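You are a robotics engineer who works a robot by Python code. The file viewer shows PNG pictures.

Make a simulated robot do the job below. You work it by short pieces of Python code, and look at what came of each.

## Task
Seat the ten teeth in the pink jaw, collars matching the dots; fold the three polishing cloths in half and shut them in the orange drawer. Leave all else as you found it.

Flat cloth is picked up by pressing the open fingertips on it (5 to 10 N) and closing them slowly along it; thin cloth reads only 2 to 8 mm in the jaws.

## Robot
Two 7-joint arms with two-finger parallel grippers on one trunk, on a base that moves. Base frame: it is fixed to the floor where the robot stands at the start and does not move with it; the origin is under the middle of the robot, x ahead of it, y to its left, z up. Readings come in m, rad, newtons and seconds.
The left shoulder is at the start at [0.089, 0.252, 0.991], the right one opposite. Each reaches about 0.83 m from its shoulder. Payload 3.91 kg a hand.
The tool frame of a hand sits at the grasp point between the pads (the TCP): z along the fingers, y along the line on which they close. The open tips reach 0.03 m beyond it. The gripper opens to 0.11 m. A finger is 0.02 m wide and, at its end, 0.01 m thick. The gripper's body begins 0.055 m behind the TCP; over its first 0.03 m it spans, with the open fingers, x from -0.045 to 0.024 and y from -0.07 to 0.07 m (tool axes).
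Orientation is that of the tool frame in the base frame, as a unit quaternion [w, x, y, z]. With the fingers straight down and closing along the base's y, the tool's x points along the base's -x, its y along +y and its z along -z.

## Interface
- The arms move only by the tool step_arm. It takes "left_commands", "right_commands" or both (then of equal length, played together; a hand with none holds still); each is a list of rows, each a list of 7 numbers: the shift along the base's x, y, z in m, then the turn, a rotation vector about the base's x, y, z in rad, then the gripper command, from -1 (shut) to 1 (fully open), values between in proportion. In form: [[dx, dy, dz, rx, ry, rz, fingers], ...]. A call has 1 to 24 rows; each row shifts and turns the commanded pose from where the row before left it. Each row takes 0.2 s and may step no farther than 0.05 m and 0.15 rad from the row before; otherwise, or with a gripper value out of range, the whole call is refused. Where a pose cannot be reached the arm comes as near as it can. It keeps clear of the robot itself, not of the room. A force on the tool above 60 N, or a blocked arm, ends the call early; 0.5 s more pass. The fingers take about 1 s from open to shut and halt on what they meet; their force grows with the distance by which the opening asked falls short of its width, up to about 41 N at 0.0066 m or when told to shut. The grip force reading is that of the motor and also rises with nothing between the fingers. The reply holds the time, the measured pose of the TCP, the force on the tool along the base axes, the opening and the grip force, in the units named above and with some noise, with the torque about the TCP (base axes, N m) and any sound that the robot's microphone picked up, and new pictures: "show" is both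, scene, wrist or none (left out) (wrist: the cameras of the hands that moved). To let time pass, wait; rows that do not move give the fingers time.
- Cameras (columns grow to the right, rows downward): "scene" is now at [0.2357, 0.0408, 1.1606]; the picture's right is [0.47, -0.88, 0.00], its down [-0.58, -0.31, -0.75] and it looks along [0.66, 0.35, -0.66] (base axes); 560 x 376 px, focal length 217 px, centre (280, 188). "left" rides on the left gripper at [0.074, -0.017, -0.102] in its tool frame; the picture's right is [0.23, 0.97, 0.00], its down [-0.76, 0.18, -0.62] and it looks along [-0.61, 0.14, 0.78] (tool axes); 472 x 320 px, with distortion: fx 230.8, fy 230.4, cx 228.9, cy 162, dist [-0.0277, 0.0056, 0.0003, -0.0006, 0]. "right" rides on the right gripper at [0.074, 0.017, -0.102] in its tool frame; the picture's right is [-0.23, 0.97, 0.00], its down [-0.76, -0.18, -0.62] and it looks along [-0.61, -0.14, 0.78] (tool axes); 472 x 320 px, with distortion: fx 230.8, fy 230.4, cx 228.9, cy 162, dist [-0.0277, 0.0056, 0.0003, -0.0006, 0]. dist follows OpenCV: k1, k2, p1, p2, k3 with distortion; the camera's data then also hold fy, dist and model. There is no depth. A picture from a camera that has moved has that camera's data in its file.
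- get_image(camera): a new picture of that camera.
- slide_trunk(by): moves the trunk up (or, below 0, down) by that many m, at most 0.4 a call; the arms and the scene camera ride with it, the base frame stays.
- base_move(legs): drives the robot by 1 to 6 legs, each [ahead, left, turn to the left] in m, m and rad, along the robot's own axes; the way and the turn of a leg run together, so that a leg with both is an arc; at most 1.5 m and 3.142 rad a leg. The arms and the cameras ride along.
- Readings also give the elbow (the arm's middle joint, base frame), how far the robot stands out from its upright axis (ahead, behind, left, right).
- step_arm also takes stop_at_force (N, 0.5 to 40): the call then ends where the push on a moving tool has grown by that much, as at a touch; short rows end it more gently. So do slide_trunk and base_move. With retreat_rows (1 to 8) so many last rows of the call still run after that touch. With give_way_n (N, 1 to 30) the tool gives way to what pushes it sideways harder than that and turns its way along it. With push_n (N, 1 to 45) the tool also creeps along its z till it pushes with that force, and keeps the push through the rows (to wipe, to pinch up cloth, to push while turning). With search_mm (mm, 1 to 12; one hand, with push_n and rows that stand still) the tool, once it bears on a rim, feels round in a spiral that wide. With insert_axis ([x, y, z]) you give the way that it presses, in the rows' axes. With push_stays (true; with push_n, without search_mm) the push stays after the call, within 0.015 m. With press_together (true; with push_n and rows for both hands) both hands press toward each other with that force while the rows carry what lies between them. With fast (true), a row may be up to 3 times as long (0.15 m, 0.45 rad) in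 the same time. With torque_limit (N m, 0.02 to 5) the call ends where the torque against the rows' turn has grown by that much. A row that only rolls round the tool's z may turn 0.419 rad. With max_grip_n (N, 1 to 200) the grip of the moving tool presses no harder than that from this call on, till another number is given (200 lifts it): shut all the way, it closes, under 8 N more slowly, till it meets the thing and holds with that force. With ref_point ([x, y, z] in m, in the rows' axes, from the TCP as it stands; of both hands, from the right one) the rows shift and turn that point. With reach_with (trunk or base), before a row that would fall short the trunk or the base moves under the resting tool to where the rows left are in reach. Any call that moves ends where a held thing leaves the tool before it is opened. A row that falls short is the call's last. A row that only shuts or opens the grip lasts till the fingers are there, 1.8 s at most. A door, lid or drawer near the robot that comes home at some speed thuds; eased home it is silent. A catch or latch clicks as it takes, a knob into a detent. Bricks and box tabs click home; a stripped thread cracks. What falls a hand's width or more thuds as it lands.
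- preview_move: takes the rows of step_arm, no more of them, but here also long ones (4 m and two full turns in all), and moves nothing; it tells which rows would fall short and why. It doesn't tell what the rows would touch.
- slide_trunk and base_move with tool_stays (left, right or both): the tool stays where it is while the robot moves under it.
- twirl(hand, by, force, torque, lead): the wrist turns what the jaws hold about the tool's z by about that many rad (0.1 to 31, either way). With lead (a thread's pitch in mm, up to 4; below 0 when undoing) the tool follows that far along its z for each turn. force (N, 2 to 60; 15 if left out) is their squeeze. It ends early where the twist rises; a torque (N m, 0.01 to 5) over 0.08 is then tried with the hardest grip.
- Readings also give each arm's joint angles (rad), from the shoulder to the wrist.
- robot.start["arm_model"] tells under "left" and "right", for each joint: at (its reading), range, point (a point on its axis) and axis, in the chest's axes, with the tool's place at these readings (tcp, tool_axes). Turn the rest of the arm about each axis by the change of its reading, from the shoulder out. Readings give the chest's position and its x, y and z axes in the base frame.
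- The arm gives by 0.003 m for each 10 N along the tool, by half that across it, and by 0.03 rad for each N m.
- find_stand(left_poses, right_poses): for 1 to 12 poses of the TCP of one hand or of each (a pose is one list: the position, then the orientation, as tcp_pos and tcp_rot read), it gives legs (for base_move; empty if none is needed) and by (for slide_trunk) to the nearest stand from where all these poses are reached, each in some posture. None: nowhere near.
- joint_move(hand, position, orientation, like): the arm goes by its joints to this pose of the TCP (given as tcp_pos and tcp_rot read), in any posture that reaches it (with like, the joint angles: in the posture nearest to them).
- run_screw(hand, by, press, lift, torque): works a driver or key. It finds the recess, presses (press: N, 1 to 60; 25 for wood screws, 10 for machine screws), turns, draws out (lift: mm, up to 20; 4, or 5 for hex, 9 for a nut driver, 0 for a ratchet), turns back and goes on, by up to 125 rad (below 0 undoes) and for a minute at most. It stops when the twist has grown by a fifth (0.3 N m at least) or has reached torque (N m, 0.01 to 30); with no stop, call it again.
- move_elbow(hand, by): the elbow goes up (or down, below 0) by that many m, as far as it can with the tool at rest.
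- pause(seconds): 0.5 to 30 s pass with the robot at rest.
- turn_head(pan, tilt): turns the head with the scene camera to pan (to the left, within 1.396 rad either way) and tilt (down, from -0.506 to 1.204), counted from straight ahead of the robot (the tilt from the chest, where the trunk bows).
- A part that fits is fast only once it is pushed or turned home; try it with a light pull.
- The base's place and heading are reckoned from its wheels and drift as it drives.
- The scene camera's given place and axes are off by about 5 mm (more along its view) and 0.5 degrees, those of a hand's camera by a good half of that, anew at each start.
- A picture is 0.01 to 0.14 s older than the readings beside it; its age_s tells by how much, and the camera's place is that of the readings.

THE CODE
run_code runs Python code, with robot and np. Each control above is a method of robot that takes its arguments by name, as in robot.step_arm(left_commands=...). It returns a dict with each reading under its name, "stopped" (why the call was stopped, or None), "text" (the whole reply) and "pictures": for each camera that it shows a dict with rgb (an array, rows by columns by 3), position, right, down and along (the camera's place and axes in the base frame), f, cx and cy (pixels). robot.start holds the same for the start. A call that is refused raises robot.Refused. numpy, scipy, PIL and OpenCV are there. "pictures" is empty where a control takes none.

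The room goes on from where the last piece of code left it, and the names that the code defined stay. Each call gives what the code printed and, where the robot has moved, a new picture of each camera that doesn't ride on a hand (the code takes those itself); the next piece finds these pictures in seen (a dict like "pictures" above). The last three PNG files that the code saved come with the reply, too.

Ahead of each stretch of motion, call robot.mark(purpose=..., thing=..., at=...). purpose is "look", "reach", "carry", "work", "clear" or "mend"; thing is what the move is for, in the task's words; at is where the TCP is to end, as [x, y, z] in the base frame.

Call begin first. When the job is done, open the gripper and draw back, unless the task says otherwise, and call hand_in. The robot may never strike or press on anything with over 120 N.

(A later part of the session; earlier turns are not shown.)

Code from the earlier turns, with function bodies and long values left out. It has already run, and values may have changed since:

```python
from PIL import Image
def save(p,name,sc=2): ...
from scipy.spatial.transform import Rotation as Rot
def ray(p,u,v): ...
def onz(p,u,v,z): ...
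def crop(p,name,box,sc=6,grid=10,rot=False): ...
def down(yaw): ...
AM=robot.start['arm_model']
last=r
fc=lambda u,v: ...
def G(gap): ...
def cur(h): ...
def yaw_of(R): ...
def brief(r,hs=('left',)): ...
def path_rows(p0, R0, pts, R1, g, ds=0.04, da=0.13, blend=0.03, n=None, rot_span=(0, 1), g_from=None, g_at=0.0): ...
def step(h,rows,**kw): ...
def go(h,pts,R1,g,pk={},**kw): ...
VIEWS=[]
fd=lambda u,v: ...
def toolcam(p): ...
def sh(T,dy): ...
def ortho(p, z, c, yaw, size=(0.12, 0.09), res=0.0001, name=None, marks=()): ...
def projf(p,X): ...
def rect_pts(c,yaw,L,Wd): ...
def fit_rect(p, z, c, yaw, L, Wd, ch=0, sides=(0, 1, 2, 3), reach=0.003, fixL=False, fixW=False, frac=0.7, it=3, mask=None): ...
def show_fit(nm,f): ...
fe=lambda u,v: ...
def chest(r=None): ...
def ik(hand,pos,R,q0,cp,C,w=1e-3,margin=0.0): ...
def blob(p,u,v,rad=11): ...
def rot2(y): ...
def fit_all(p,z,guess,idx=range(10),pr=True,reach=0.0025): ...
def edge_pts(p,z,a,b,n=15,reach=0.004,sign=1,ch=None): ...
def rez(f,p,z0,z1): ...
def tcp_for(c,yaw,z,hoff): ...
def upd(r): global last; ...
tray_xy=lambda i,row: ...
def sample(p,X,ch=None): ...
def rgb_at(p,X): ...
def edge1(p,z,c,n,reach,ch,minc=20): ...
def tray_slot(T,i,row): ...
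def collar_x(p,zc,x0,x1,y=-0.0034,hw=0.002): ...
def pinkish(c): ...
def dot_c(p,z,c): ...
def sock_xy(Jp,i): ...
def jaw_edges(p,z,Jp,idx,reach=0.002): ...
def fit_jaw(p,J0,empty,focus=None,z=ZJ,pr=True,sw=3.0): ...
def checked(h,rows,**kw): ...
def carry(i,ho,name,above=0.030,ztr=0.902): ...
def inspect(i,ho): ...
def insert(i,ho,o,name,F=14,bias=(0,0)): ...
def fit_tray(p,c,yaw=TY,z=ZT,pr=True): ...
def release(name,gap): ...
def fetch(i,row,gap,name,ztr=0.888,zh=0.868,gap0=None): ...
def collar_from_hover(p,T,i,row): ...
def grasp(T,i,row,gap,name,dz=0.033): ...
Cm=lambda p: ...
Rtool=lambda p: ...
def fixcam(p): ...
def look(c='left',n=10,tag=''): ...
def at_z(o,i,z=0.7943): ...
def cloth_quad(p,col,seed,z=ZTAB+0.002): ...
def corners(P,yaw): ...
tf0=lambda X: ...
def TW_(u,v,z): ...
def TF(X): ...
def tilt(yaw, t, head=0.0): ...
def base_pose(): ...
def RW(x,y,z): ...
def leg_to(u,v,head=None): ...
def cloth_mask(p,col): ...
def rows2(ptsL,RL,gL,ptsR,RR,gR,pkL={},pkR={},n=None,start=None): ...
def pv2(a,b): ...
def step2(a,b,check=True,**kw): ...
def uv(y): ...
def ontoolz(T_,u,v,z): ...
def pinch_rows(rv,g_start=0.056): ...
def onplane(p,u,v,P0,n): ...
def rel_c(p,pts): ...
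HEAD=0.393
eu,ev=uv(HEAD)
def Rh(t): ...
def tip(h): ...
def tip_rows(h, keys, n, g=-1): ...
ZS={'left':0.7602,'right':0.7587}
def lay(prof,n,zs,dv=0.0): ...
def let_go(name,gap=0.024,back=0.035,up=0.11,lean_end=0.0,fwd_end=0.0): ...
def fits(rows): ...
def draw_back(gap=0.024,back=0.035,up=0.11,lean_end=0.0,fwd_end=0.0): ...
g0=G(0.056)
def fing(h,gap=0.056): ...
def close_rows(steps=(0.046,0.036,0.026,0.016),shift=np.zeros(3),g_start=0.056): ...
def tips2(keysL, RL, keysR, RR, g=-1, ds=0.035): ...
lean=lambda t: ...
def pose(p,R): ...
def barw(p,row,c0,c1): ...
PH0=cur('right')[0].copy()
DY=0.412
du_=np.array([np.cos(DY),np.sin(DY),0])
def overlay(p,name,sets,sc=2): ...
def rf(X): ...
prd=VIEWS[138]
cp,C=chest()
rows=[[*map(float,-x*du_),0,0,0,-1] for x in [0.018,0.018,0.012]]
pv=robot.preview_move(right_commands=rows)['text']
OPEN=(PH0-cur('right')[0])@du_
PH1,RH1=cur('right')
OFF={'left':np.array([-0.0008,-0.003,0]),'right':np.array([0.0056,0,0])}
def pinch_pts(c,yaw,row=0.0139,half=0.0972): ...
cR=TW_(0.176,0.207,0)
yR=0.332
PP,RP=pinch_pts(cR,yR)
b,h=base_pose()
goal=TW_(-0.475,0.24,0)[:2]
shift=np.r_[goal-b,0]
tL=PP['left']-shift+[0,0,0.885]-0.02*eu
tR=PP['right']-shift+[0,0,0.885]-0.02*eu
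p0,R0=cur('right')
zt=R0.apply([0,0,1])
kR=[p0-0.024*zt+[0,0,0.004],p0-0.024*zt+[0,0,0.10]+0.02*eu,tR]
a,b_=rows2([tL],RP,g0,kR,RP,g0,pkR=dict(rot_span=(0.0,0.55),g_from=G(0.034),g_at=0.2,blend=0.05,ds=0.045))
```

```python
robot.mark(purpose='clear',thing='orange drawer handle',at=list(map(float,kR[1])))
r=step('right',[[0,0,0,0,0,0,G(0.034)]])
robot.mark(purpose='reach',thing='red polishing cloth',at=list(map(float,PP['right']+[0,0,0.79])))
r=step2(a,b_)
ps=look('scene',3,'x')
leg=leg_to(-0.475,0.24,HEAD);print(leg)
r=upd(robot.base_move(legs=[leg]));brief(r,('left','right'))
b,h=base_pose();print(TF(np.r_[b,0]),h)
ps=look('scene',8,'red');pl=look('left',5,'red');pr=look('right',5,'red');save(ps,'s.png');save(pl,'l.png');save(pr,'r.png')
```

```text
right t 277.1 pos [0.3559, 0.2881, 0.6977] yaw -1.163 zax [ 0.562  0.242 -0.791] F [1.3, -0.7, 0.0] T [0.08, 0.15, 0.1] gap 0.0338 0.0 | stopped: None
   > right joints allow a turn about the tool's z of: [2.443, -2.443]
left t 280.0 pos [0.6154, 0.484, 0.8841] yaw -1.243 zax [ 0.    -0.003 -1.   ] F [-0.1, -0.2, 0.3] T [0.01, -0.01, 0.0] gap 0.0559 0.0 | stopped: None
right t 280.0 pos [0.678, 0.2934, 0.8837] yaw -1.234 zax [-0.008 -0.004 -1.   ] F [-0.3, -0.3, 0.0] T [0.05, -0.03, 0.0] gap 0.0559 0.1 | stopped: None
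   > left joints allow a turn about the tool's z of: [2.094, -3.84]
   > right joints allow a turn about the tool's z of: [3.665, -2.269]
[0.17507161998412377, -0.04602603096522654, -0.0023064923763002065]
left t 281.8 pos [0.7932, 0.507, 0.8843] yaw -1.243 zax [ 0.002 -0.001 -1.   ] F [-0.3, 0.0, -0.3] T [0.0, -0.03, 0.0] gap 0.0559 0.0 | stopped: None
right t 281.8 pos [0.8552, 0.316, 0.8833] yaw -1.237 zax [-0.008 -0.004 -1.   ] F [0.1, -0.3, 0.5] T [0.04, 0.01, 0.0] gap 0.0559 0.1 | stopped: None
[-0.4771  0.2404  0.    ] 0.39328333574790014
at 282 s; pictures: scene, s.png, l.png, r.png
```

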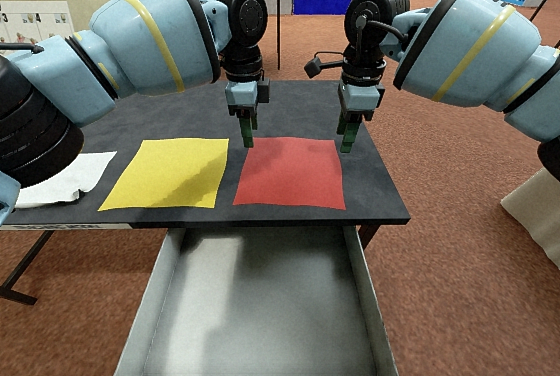

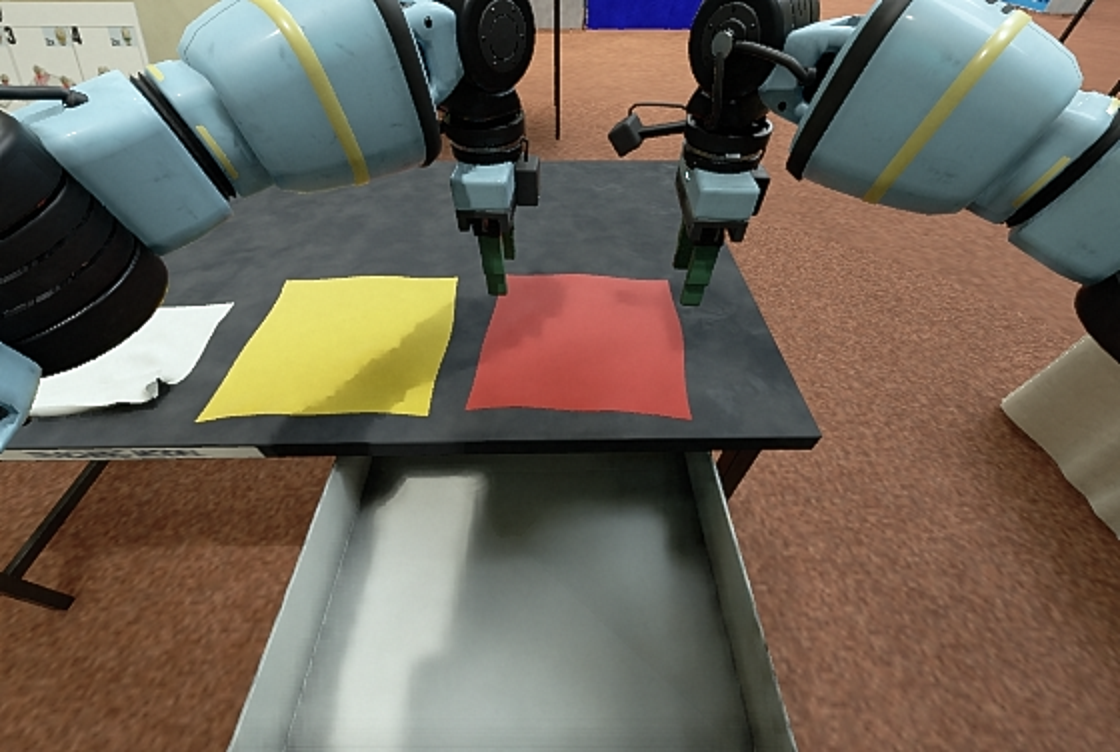

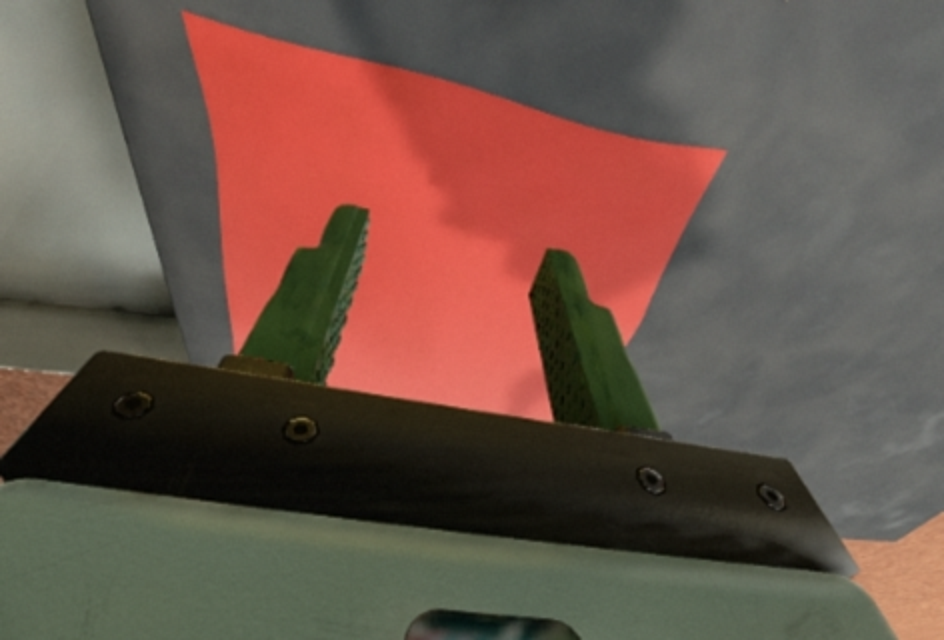

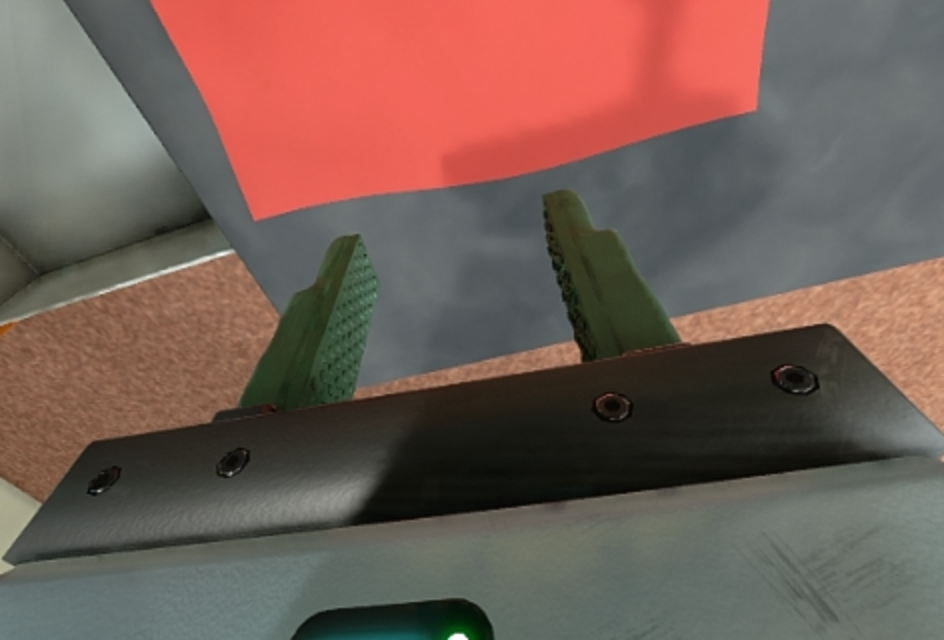

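```python
def side(p,h,near,far):
    z=ZS[h]+0.001;A=onz(p,*near,z);B=onz(p,*far,z);d=B-A
    print(h,'near',TF(A).round(4),'far',TF(B).round(4),'len %.4f yaw %.3f'%(np.linalg.norm(d),np.arctan2(d[1],d[0])));return A,B
AL,BL=side(pl,'left',(182/2-.25,11/2-.25),(727/2-.25,150/2-.25))
AR,BR=side(pr,'right',(254/2-.25,221/2-.25),(757/2-.25,110/2-.25))
print('scene',[TF(onz(ps,x/2-.25,y/2-.25,0.761))[:2].round(4) for x,y in[(467,409),(692,419),(668,280)]])
print('widths',np.linalg.norm((AL-AR)[:2]),np.linalg.norm((BL-BR)[:2]))
def pinch_from(AL,BL,AR,BR,f=5/9,inset=0.028):
    e=(BL-AL)+(BR-AR);yaw=np.arctan2(e[1],e[0]);e2=np.array([-np.sin(yaw),np.cos(yaw),0]);R=down(yaw-np.pi/2)
    F={'left':AL+f*(BL-AL)-inset*e2,'right':AR+f*(BR-AR)+inset*e2}
    return {h:np.r_[(F[h]-R.apply(OFF[h]))[:2],0] for h in F},R,F,yaw
PP,RP,FF,yw=pinch_from(AL,BL,AR,BR);print(yw,{h:TF(PP[h]).round(4) for h in PP},[TF(cur(h)[0]).round(4) for h in PP])
ortho(pl,ZS['left']+.001,FF['left']-0.03*ev,yw,size=(0.2,0.3),res=0.0004,name='ol.png',marks=[FF['left'],AL,BL])
ortho(pr,ZS['right']+.001,FF['right']+0.03*ev,yw,size=(0.2,0.3),res=0.0004,name='or.png',marks=[FF['right'],AR,BR])
Image.fromarray(np.hstack([np.array(Image.open(n)) for n in('ol.png','or.png')])).save('m.png')
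```

```text
left near [0.0533 0.345  0.7612] far [0.3025 0.3285 0.7612] len 0.2497 yaw 0.329
right near [0.0439 0.103  0.7597] far [0.2969 0.0869 0.7597] len 0.2534 yaw 0.331
scene [array([0.06  , 0.3445]), array([0.0456, 0.0938]), array([0.2997, 0.0783])]
widths 0.2421926337713553 0.24170299662371994
0.33007678559415576 {'left': array([0.193 , 0.3085, 0.    ]), 'right': array([0.1859, 0.1164, 0.    ])} [array([0.1761, 0.3036, 0.8843]), array([0.1598, 0.1035, 0.8833])]
at 282 s; pictures: ol.png, or.png, m.png
```

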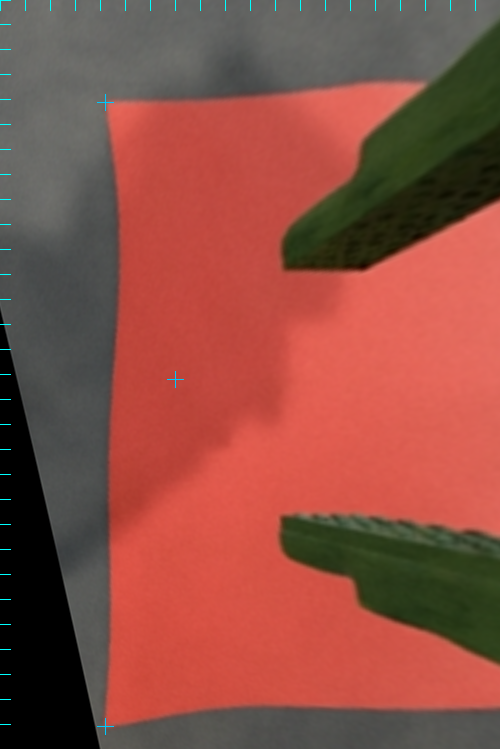

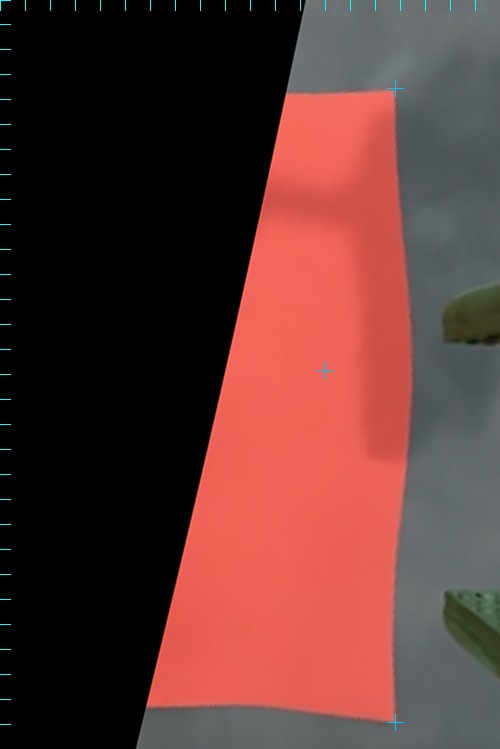

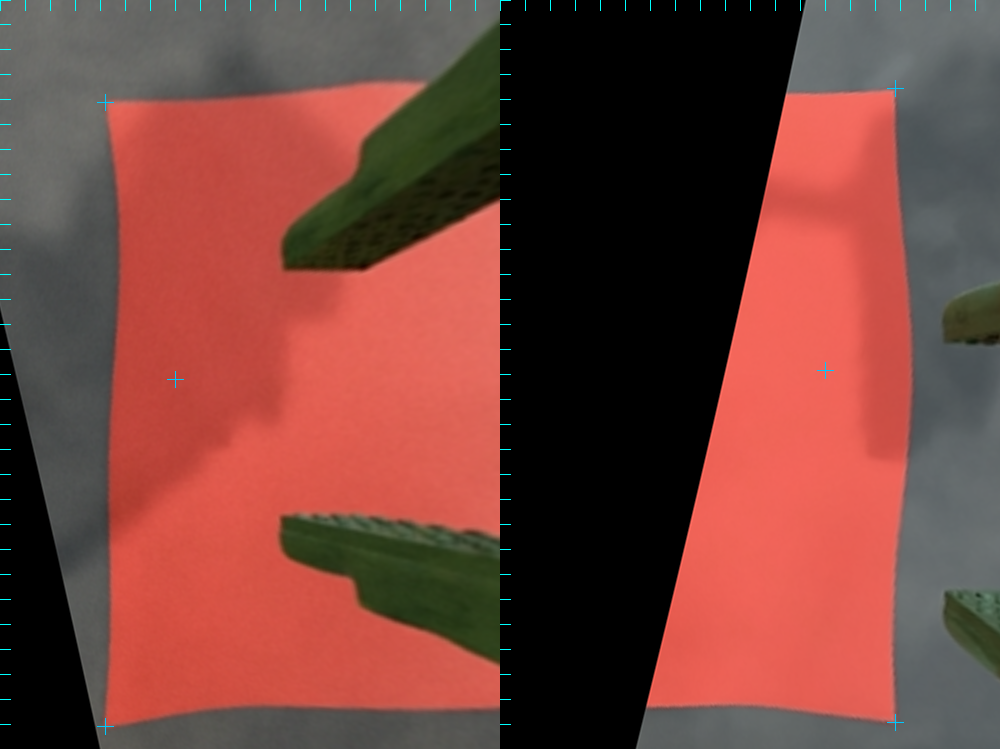

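```python
e1=np.array([np.cos(yw),np.sin(yw),0]);e2=np.array([-np.sin(yw),np.cos(yw),0])
TL=PP['left']+0.002*e1-0.003*e2+[0,0,0.798];TR=PP['right']+0.0015*e1-0.005*e2+[0,0,0.797]
a,b_=rows2([TL+[0,0,0.03],TL],RP,g0,[TR+[0,0,0.03],TR],RP,g0,pkL=dict(ds=0.03),pkR=dict(ds=0.03))
robot.mark(purpose='reach',thing='red polishing cloth',at=list(map(float,TR)))
r=step2(a,b_)
pl0=look('left',3,'red0');pr0=look('right',3,'red0')
robot.mark(purpose='work',thing='red polishing cloth',at=list(map(float,TR-[0,0,0.008])))
rows=[[0,0,0,0,0,0,g0]]*5+close_rows()
r=step2(rows,rows,check=False,push_n=7)
pl1=look('left',3,'red1');pr1=look('right',3,'red1');ps=look('scene',5,'red1')
Image.fromarray(np.vstack([np.hstack([pl0['rgb'],pr0['rgb']]),np.hstack([pl1['rgb'],pr1['rgb']])])).resize((1416,960)).save('m.png')
ortho(ps,0.761,cR,yw,size=(0.36,0.32),res=0.0005,name='o.png',marks=[AL,BL,AR,BR])
```

```text
left t 283.2 pos [0.8096, 0.5156, 0.7977] yaw -1.244 zax [ 0.003 -0.002 -1.   ] F [0.0, -0.1, 0.4] T [0.02, 0.01, 0.01] gap 0.0559 0.0 | stopped: None
right t 283.2 pos [0.8772, 0.3343, 0.7971] yaw -1.235 zax [-0.001 -0.002 -1.   ] F [0.1, -0.1, 0.4] T [0.02, 0.0, 0.01] gap 0.0559 0.1 | stopped: None
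   > left joints allow a turn about the tool's z of: [2.094, -3.84]
   > right joints allow a turn about the tool's z of: [3.665, -2.094]
left t 286.8 pos [0.81, 0.515, 0.79] yaw -1.240 zax [ 0.001  0.002 -1.   ] F [1.1, -0.4, 6.8] T [-0.05, -0.05, 0.01] gap 0.0019 40.8 | stopped: None
right t 286.8 pos [0.877, 0.3343, 0.7887] yaw -1.240 zax [ 0.004 -0.001 -1.   ] F [0.3, -0.4, 7.8] T [-0.03, 0.04, 0.0] gap 0.0019 40.8 | stopped: None
   > left joints allow a turn about the tool's z of: [2.094, -3.84]
   > right joints allow a turn about the tool's z of: [3.84, -2.094]
at 287 s; pictures: scene, m.png, o.png
```

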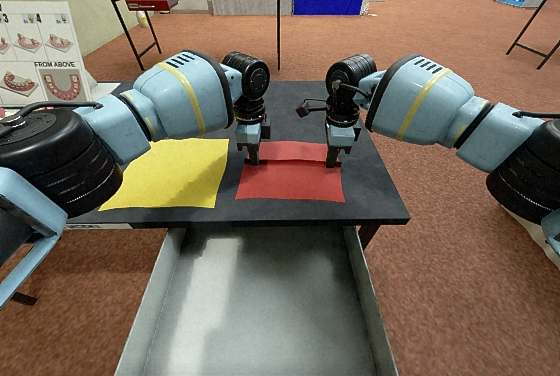

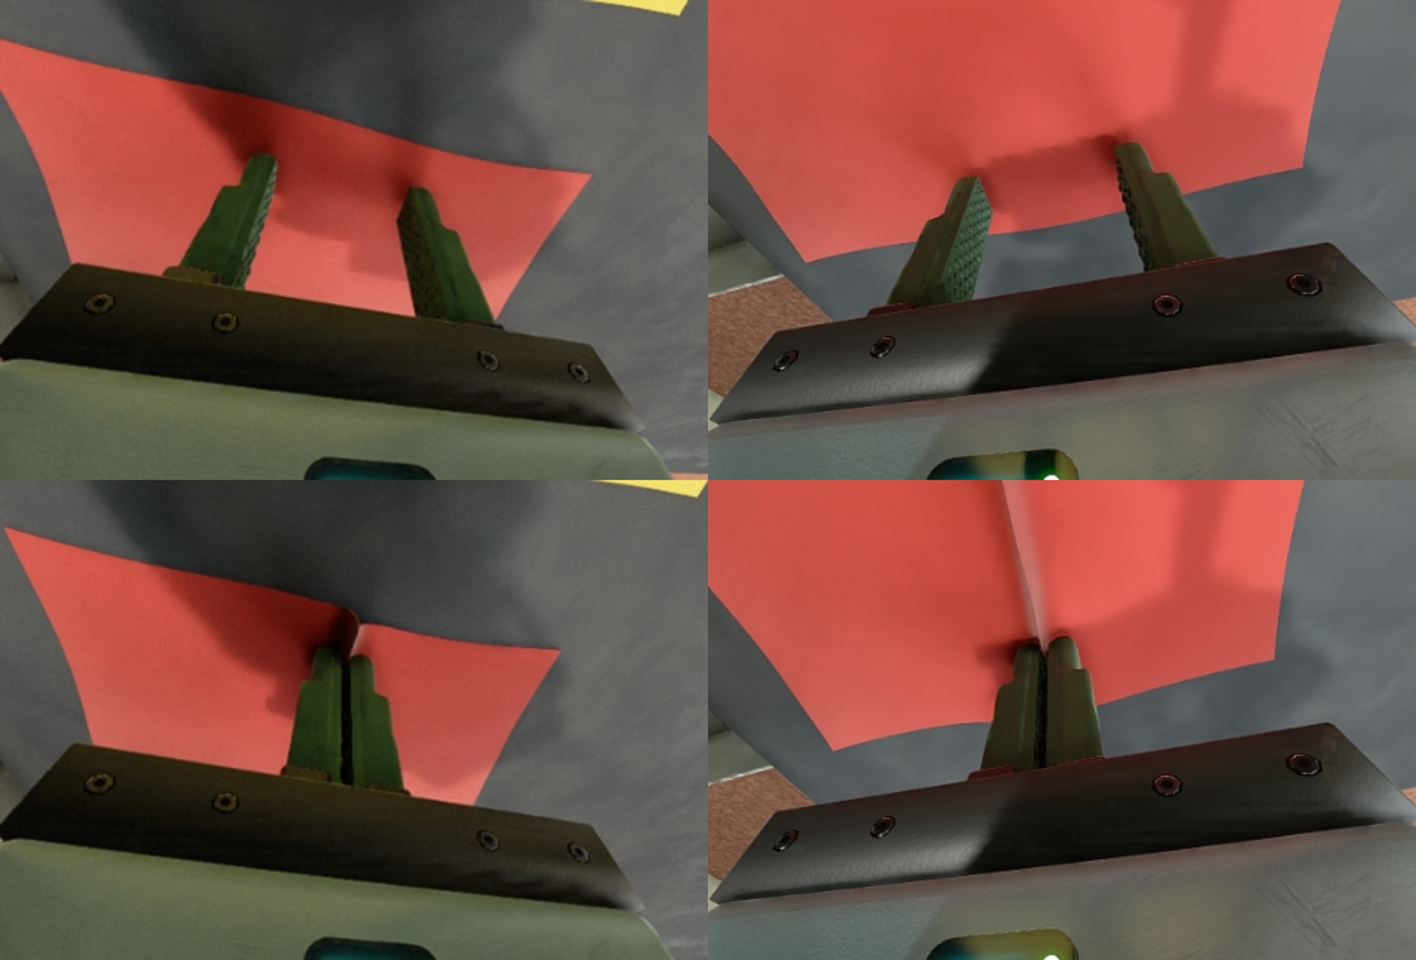

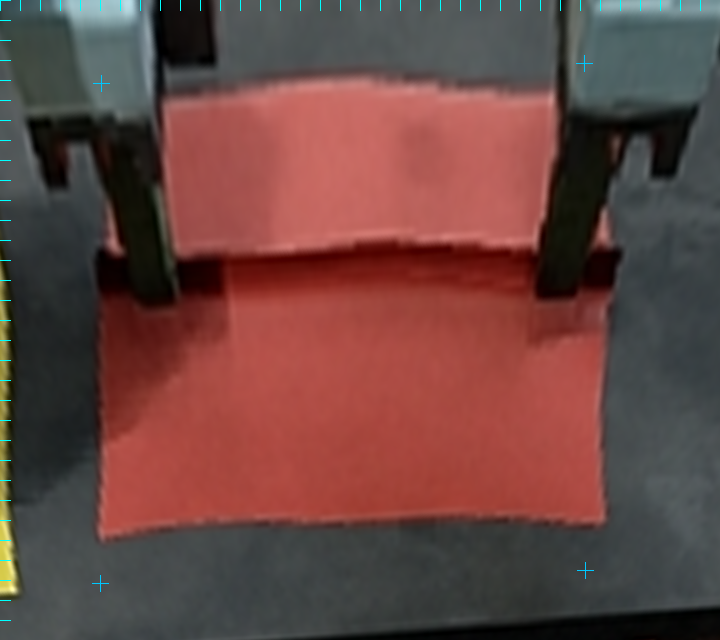

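```python
A1,B1=side(pl1,'left',(5/1.5,48/1.5),(559/1.5,170/1.5));A2,B2=side(pr1,'right',(125/1.5,270/1.5),(567/1.5,179/1.5))
print('draw-in',[(round((x-y)@e1,4)) for x,y in((A1,AL),(B1,BL),(A2,AR),(B2,BR))])
from scipy.interpolate import PchipInterpolator
def pair_state():
    m=(tip('left')+tip('right'))/2;yaw=np.mean([yaw_of(cur(h)[1]) for h in('left','right')])+np.pi/2
    return m,yaw
def pair_rows(keys,n,g=-1,l0=0.0,ease=True):
    # keys: (mid fingertip xyz, yaw, lean); both hands ride on one rigid frame
    m,yaw=pair_state();Rz=lambda a:Rot.from_euler('z',a)
    off={h:Rz(-yaw).apply(tip(h)-m) for h in('left','right')}
    K=np.array([np.r_[m,yaw,l0]]+[np.r_[p,y,l] for p,y,l in keys])
    s=np.r_[0,np.cumsum(np.linalg.norm(np.diff(K*[1,1,1,0.1,0.05],axis=0),axis=1))];f=PchipInterpolator(s,K)
    w=np.ones(n)
    if ease and n>5: w[0]=.35;w[1]=.75;w[-2]=.75;w[-1]=.35
    X=f(np.r_[0,np.cumsum(w)]/w.sum()*s[-1]);out=[]
    for h in('left','right'):
        pp,RR=cur(h);rows=[]
        for x in X[1:]:
            R=tilt(x[3]-np.pi/2,x[4],x[3]);p=x[:3]+Rz(x[3]).apply(off[h])-R.apply([0,0,0.03])
            rows.append([*map(float,p-pp),*map(float,(R*RR.inv()).as_rotvec()),g]);pp,RR=p,R
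        out.append(rows)
    return out
m,yaw=pair_state();print(TF(m),yaw)
ZF=0.644;VC=0.225
k1=[(m+[0,0,0.07],yaw,0),(m+[0,0,0.135]-0.02*eu,yaw+0.01,0),(TW_(0.06,0.22,0.915),0.385,0),(TW_(-0.012,VC,0.89),DY,0),(TW_(-0.02,VC,0.82),DY,0)]
k2=[(TW_(-0.02,VC,ZF+0.135),DY,0),(TW_(-0.028,VC,ZF+0.113),DY,0),(TW_(-0.056,VC,ZF+0.08),DY,0.04),(TW_(-0.10,VC,ZF+0.04),DY,0.11),(TW_(-0.142,VC,ZF+0.016),DY,0.18)]
a,b_=pair_rows(k1+k2,24);print(pv2(a,b_))
a,b_=pair_rows(k1,18);print(np.round(a,3))
```

```text
left near [0.0709 0.3414 0.7612] far [0.2809 0.3296 0.7612] len 0.2103 yaw 0.339
right near [0.0643 0.101  0.7597] far [0.2804 0.0908 0.7597] len 0.2163 yaw 0.348
draw-in [np.float64(0.0178), np.float64(-0.0216), np.float64(0.0204), np.float64(-0.0167)]
[0.1909 0.2082 0.7594] 0.3309931904983192
every row is in reach
[[ 0.     0.     0.009 -0.002  0.001 -0.    -1.   ]
 [ 0.     0.     0.019  0.     0.     0.    -1.   ]
 [ 0.     0.     0.025  0.     0.     0.    -1.   ]
 [-0.    -0.     0.024  0.     0.     0.    -1.   ]
 [-0.005 -0.002  0.028  0.     0.     0.003 -1.   ]
 [-0.009 -0.004  0.024  0.     0.     0.005 -1.   ]
 [-0.012 -0.004  0.01   0.     0.     0.006 -1.   ]
 [-0.02  -0.006  0.007  0.     0.     0.008 -1.   ]
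 [-0.026 -0.008  0.005  0.     0.     0.01  -1.   ]
 [-0.028 -0.008  0.003  0.     0.     0.011 -1.   ]
 [-0.026 -0.008  0.001  0.     0.     0.01  -1.   ]
 [-0.026 -0.009 -0.003  0.     0.     0.01  -1.   ]
 [-0.028 -0.009 -0.008  0.     0.     0.011 -1.   ]
 [-0.018 -0.006 -0.011  0.     0.     0.006 -1.   ]
 [-0.005 -0.002 -0.015  0.     0.     0.    -1.   ]
 [-0.003 -0.001 -0.024  0.     0.     0.    -1.   ]
 [-0.001 -0.    -0.022  0.     0.     0.    -1.   ]
 [-0.    -0.    -0.011  0.     0.     0.    -1.   ]]
at 287 s; pictures: scene
```

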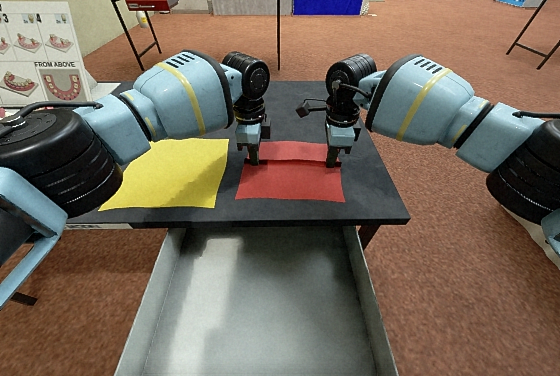

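```python
crop(pl1,'c.png',(190,55,290,135),10)
crop(pr1,'c2.png',(170,0,280,135),7)
crop(ps,'c3.png',(225,130,355,210),8)
```

```text
at 287 s; pictures: c.png, c2.png, c3.png
```

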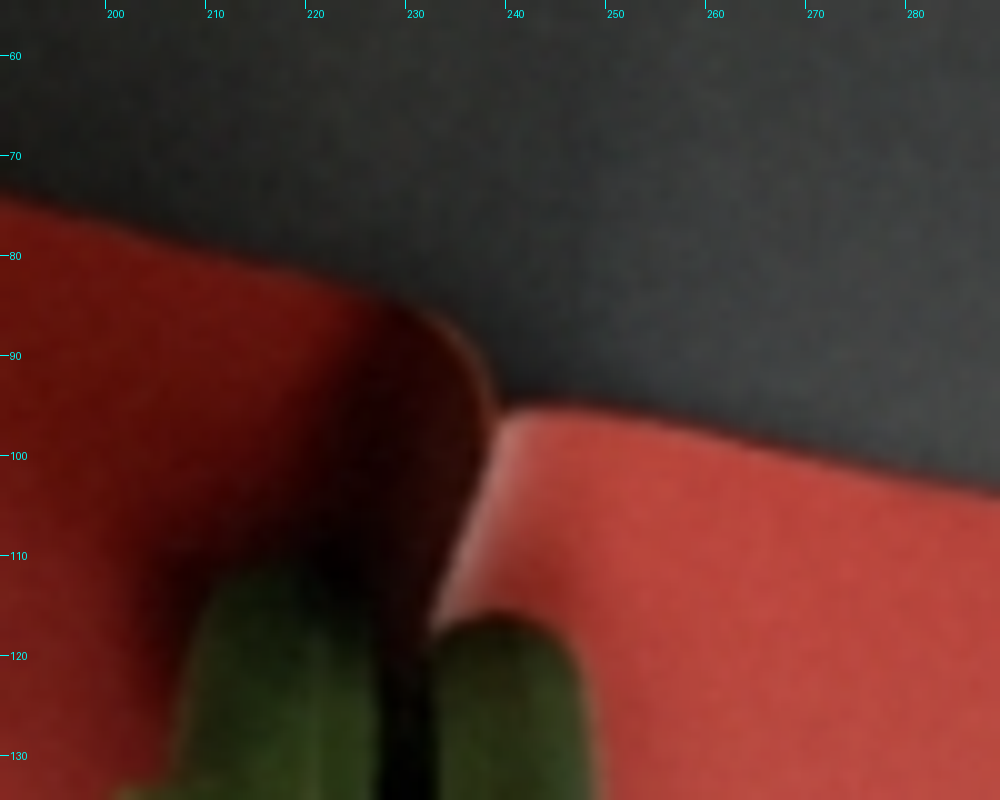

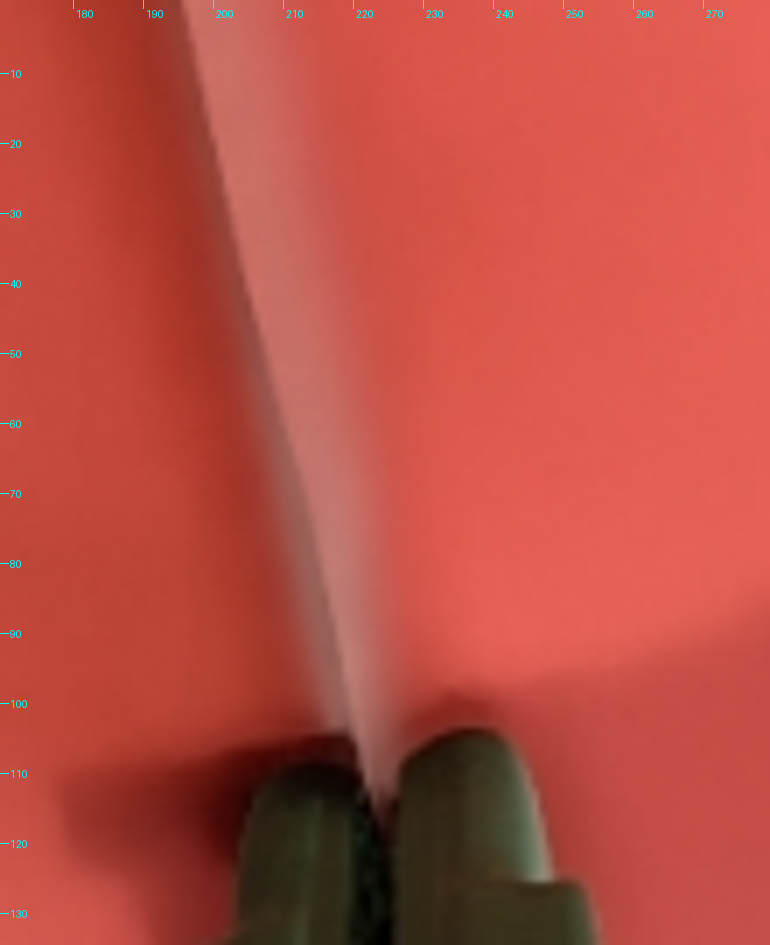

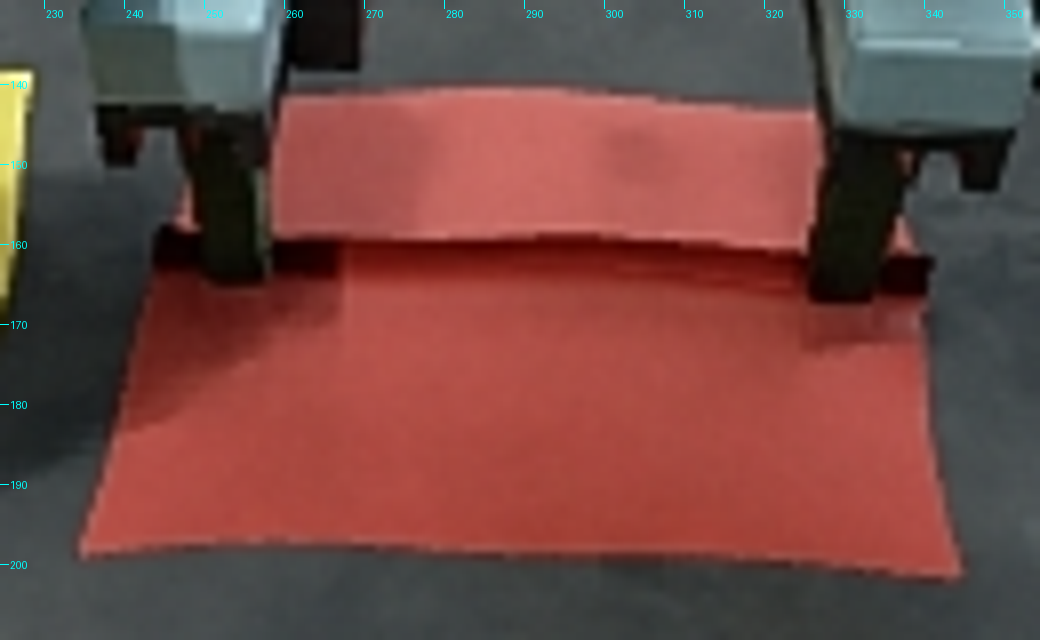

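```python
robot.mark(purpose='carry',thing='red polishing cloth',at=list(map(float,TW_(-0.147,VC-0.097,ZF+0.045))))
k1=[(m+[0,0,0.07],yaw,0),(m+[0,0,0.135]-0.02*eu,yaw+0.01,0),(TW_(0.06,0.22,0.915),0.385,0),(TW_(-0.015,VC,0.89),DY,0),(TW_(-0.024,VC,0.81),DY,0)]
a,b_=pair_rows(k1,18);r=step2(a,b_)
ps=look('scene',4,'hang');pl=look('left',3,'hang');pr=look('right',3,'hang');save(ps,'s.png')
Image.fromarray(np.hstack([pl['rgb'],pr['rgb']])).resize((1416,480)).save('m.png');print(TF(pair_state()[0]))
```

```text
left t 290.8 pos [0.5974, 0.4455, 0.8367] yaw -1.165 zax [-0.003 -0.001 -1.   ] F [0.1, 0.1, 0.1] T [-0.02, 0.03, -0.01] gap 0.0019 41.1 | stopped: None
right t 290.8 pos [0.6798, 0.2697, 0.8351] yaw -1.160 zax [-0.006  0.002 -1.   ] F [0.2, 0.3, 0.3] T [-0.03, 0.04, -0.02] gap 0.0019 41.1 | stopped: None
   > left joints allow a turn about the tool's z of: [2.793, -2.967]
   > right joints allow a turn about the tool's z of: [3.142, -2.793]
[-0.0242  0.2253  0.8059]
at 291 s; pictures: scene, s.png, m.png
```

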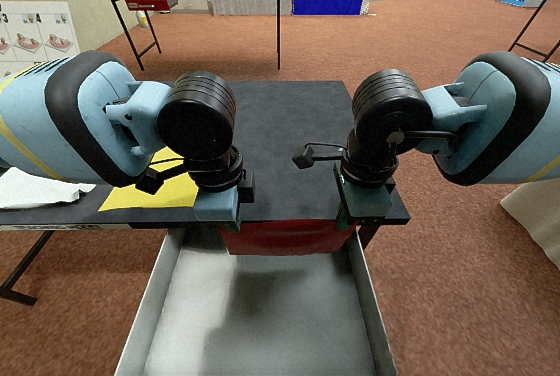

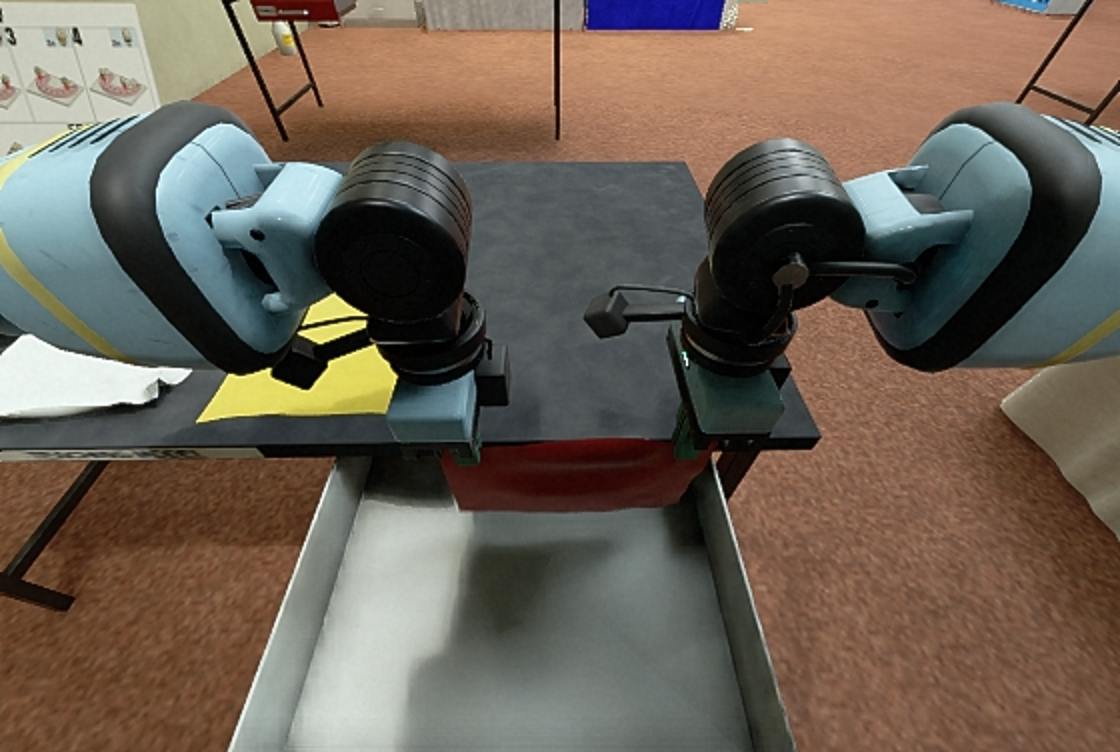

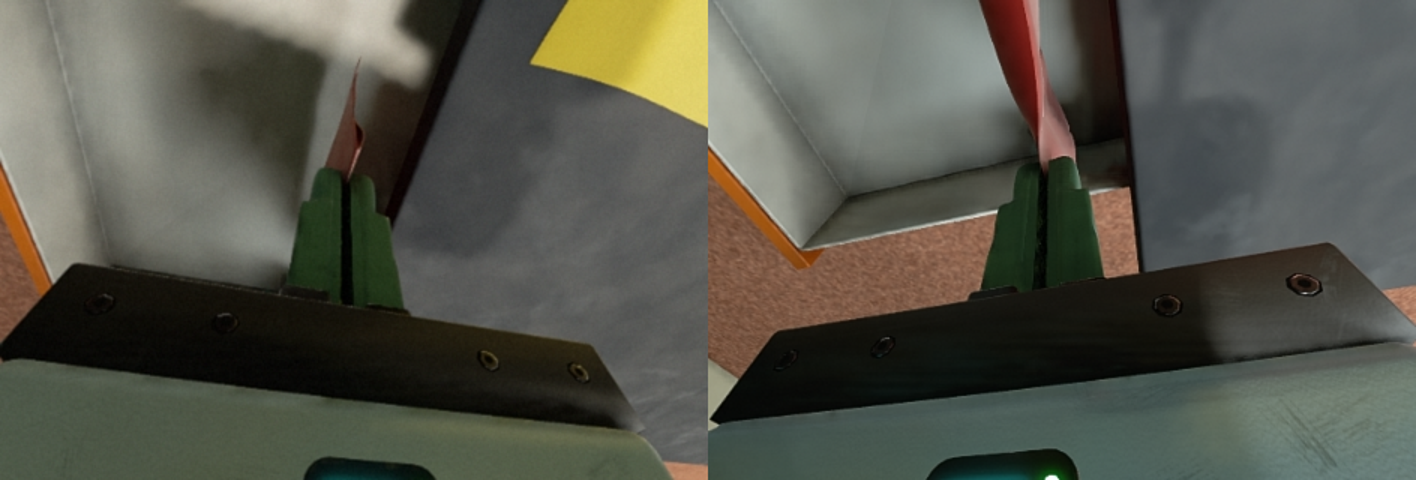

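```python
crop(pr,'c.png',(40,80,300,190),4);crop(ps,'c2.png',(330,220,410,376),6)
```

```text
at 291 s; pictures: c.png, c2.png
```

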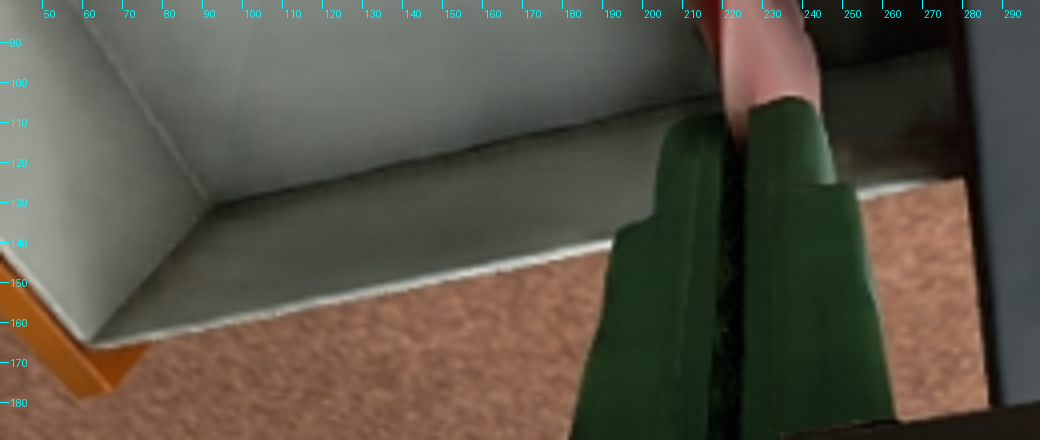

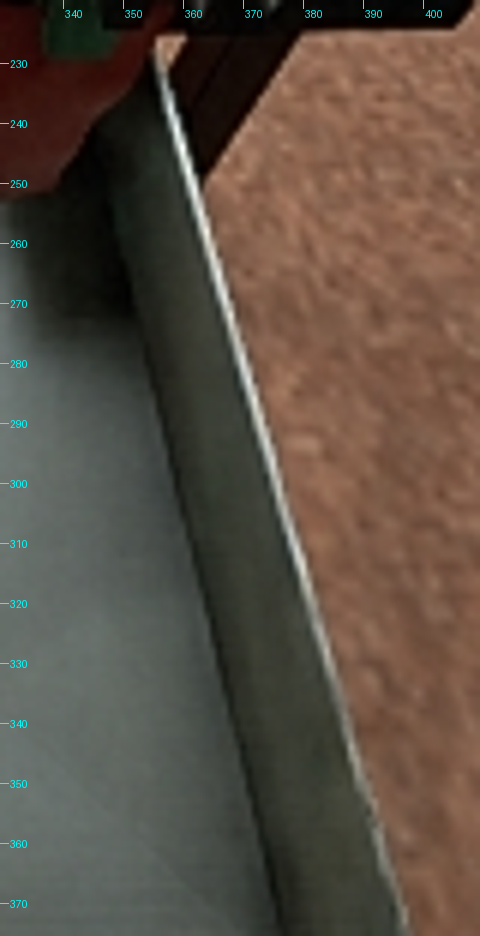

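```python
for zt in (0.72,0.725,0.73):
    T=onz(pr,62,165,zt);o,d=ray(pr,92,131);t=((T-o)[:2]@d[:2])/(d[:2]@d[:2]);print(zt,'top',TF(T).round(4),'floor corner',TF(o+t*d).round(4))
# front wall: floor line seen from the left hand, and the panel's outer corner
print('panel corners',TF(onz(pr,60,179,0.73)).round(4),TF(onz(pr,67,177,0.73)).round(4))
for z in(0.636,0.644,0.652):
    print(z,'floor corner by hand cam',TF(onz(pr,92,131,z))[:2].round(4),'left cam front edge',TF(onz(pl,105/1.5,255/1.5,z))[:2].round(4),TF(onz(pl,40/1.5,10/1.5,z))[:2].round(4))
```

```text
0.72 top [-0.2445  0.0731  0.72  ] floor corner [-0.2448  0.0736  0.6391]
0.725 top [-0.239   0.0761  0.725 ] floor corner [-0.2393  0.0766  0.646 ]
0.73 top [-0.2335  0.0791  0.73  ] floor corner [-0.2338  0.0796  0.6528]
panel corners [-0.2508  0.0598  0.73  ] [-0.2399  0.0609  0.73  ]
0.636 floor corner by hand cam [-0.2474  0.0723] left cam front edge [-0.256   0.0775] [-0.2619  0.3223]
0.644 floor corner by hand cam [-0.2409  0.0758] left cam front edge [-0.2505  0.0859] [-0.2562  0.3243]
0.652 floor corner by hand cam [-0.2345  0.0792] left cam front edge [-0.245   0.0943] [-0.2506  0.3262]
at 291 s; pictures: none, as the robot has not moved
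```

```python
def lay_keys(vc,zf,u0=-0.02,u1=-0.142,hend=0.014,lend=0.18):
    L=u0-u1
    return [(TW_(u0,vc,zf+0.138),DY,0),(TW_(u0-0.008,vc,zf+0.115),DY,0),(TW_(u0-0.3*L,vc,zf+0.081),DY,0.22*lend),(TW_(u0-0.66*L,vc,zf+0.04),DY,0.6*lend),(TW_(u1,vc,zf+hend),DY,lend)]
a,b_=pair_rows(lay_keys(VC,ZF,u0=-0.022),16);r=step2(a,b_)
ps=look('scene',4,'laid');pl=look('left',3,'laid');pr=look('right',3,'laid');save(ps,'s.png')
Image.fromarray(np.hstack([pl['rgb'],pr['rgb']])).resize((1416,480)).save('m.png');print(TF(pair_state()[0]),last['left_joint angles'],last['right_joint angles'])
```

```text
left t 295.1 pos [0.4833, 0.3972, 0.6887] yaw -1.158 zax [ 0.169  0.066 -0.983] F [0.1, -0.1, 0.2] T [0.01, 0.06, -0.01] gap 0.0019 40.9 | stopped: None
right t 295.1 pos [0.5668, 0.2228, 0.6867] yaw -1.158 zax [ 0.162  0.07  -0.984] F [0.6, -0.3, 0.2] T [0.05, 0.11, 0.01] gap 0.0019 40.9 | stopped: None
   > left joints allow a turn about the tool's z of: [4.014, -2.793]
   > right joints allow a turn about the tool's z of: [2.967, -3.84]
[-0.1418  0.2249  0.6582] [1.972, 0.449, -1.848, 2.405, 0.988, -1.552, 0.461] [1.979, 0.567, -1.859, 2.431, -2.169, 1.517, 0.342]
at 295 s; pictures: scene, s.png, m.png
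```

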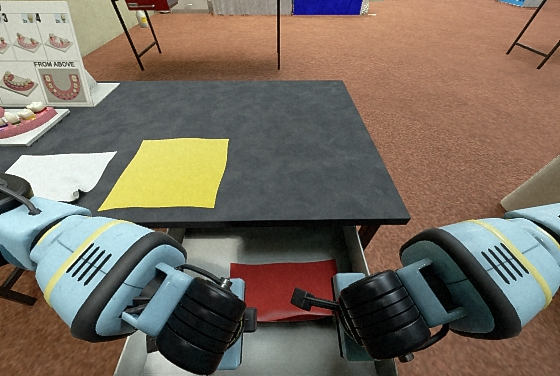

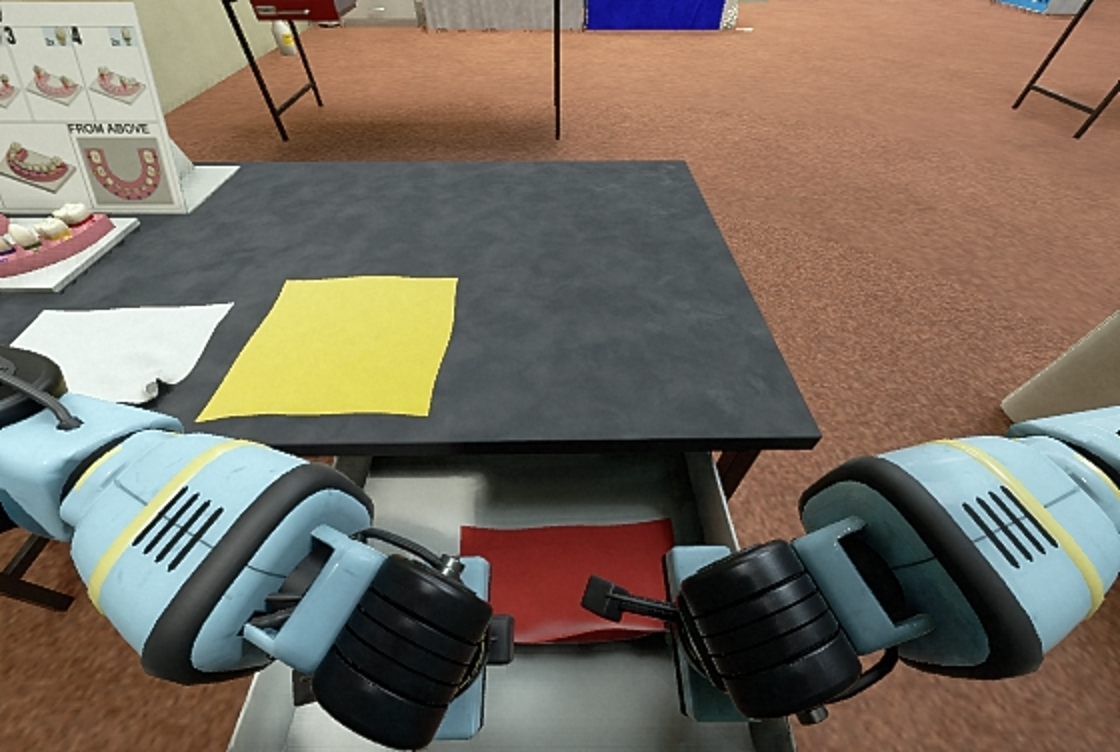

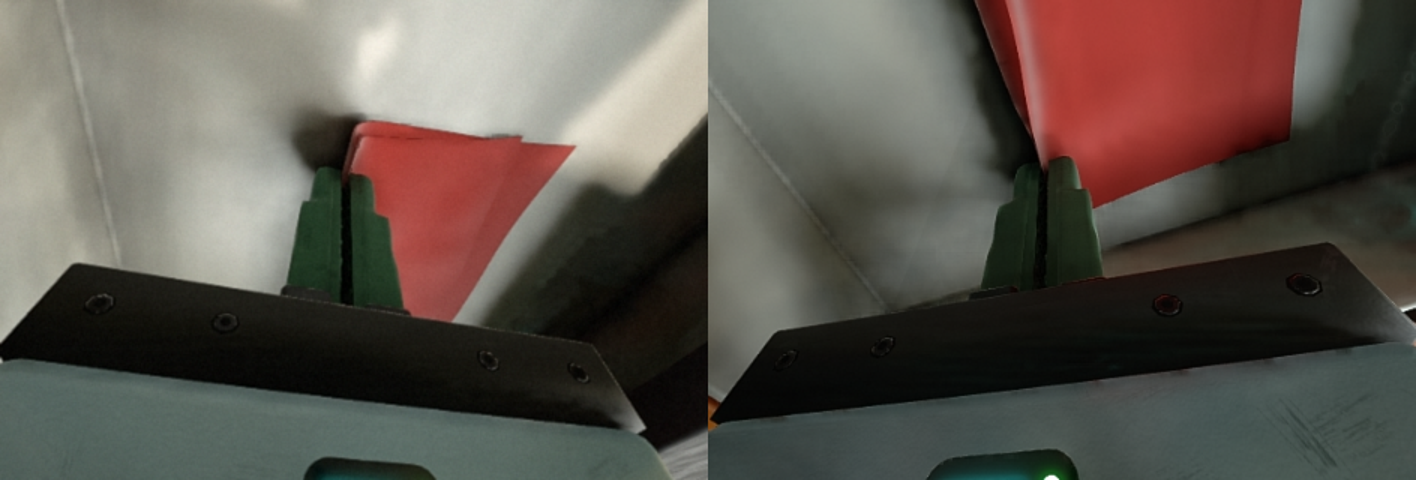

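```python
robot.mark(purpose='clear',thing='red polishing cloth',at=list(map(float,cur('right')[0]+[0,0,0.15])))
gq=G(0.03);z=[[0,0,0,0,0,0,gq]];r=step2(z,z,check=False)
ps=look('scene',4,'rel');pl=look('left',4,'rel');pr=look('right',4,'rel')
Image.fromarray(np.hstack([pl['rgb'],pr['rgb']])).resize((1416,480)).save('m.png');crop(pl,'c.png',(180,60,400,200),5);crop(pr,'c2.png',(150,0,410,170),4)
```

```text
left t 295.6 pos [0.4832, 0.3972, 0.6887] yaw -1.149 zax [ 0.166  0.066 -0.984] F [-0.2, -0.2, 0.3] T [0.03, -0.02, 0.01] gap 0.03 0.1 | stopped: None
right t 295.6 pos [0.5668, 0.2229, 0.6867] yaw -1.159 zax [ 0.168  0.071 -0.983] F [0.5, -0.4, 0.1] T [0.07, 0.07, 0.01] gap 0.0296 0.1 | stopped: None
   > left joints allow a turn about the tool's z of: [4.014, -2.793]
   > right joints allow a turn about the tool's z of: [2.967, -3.84]
at 296 s; pictures: scene, m.png, c.png, c2.png
```

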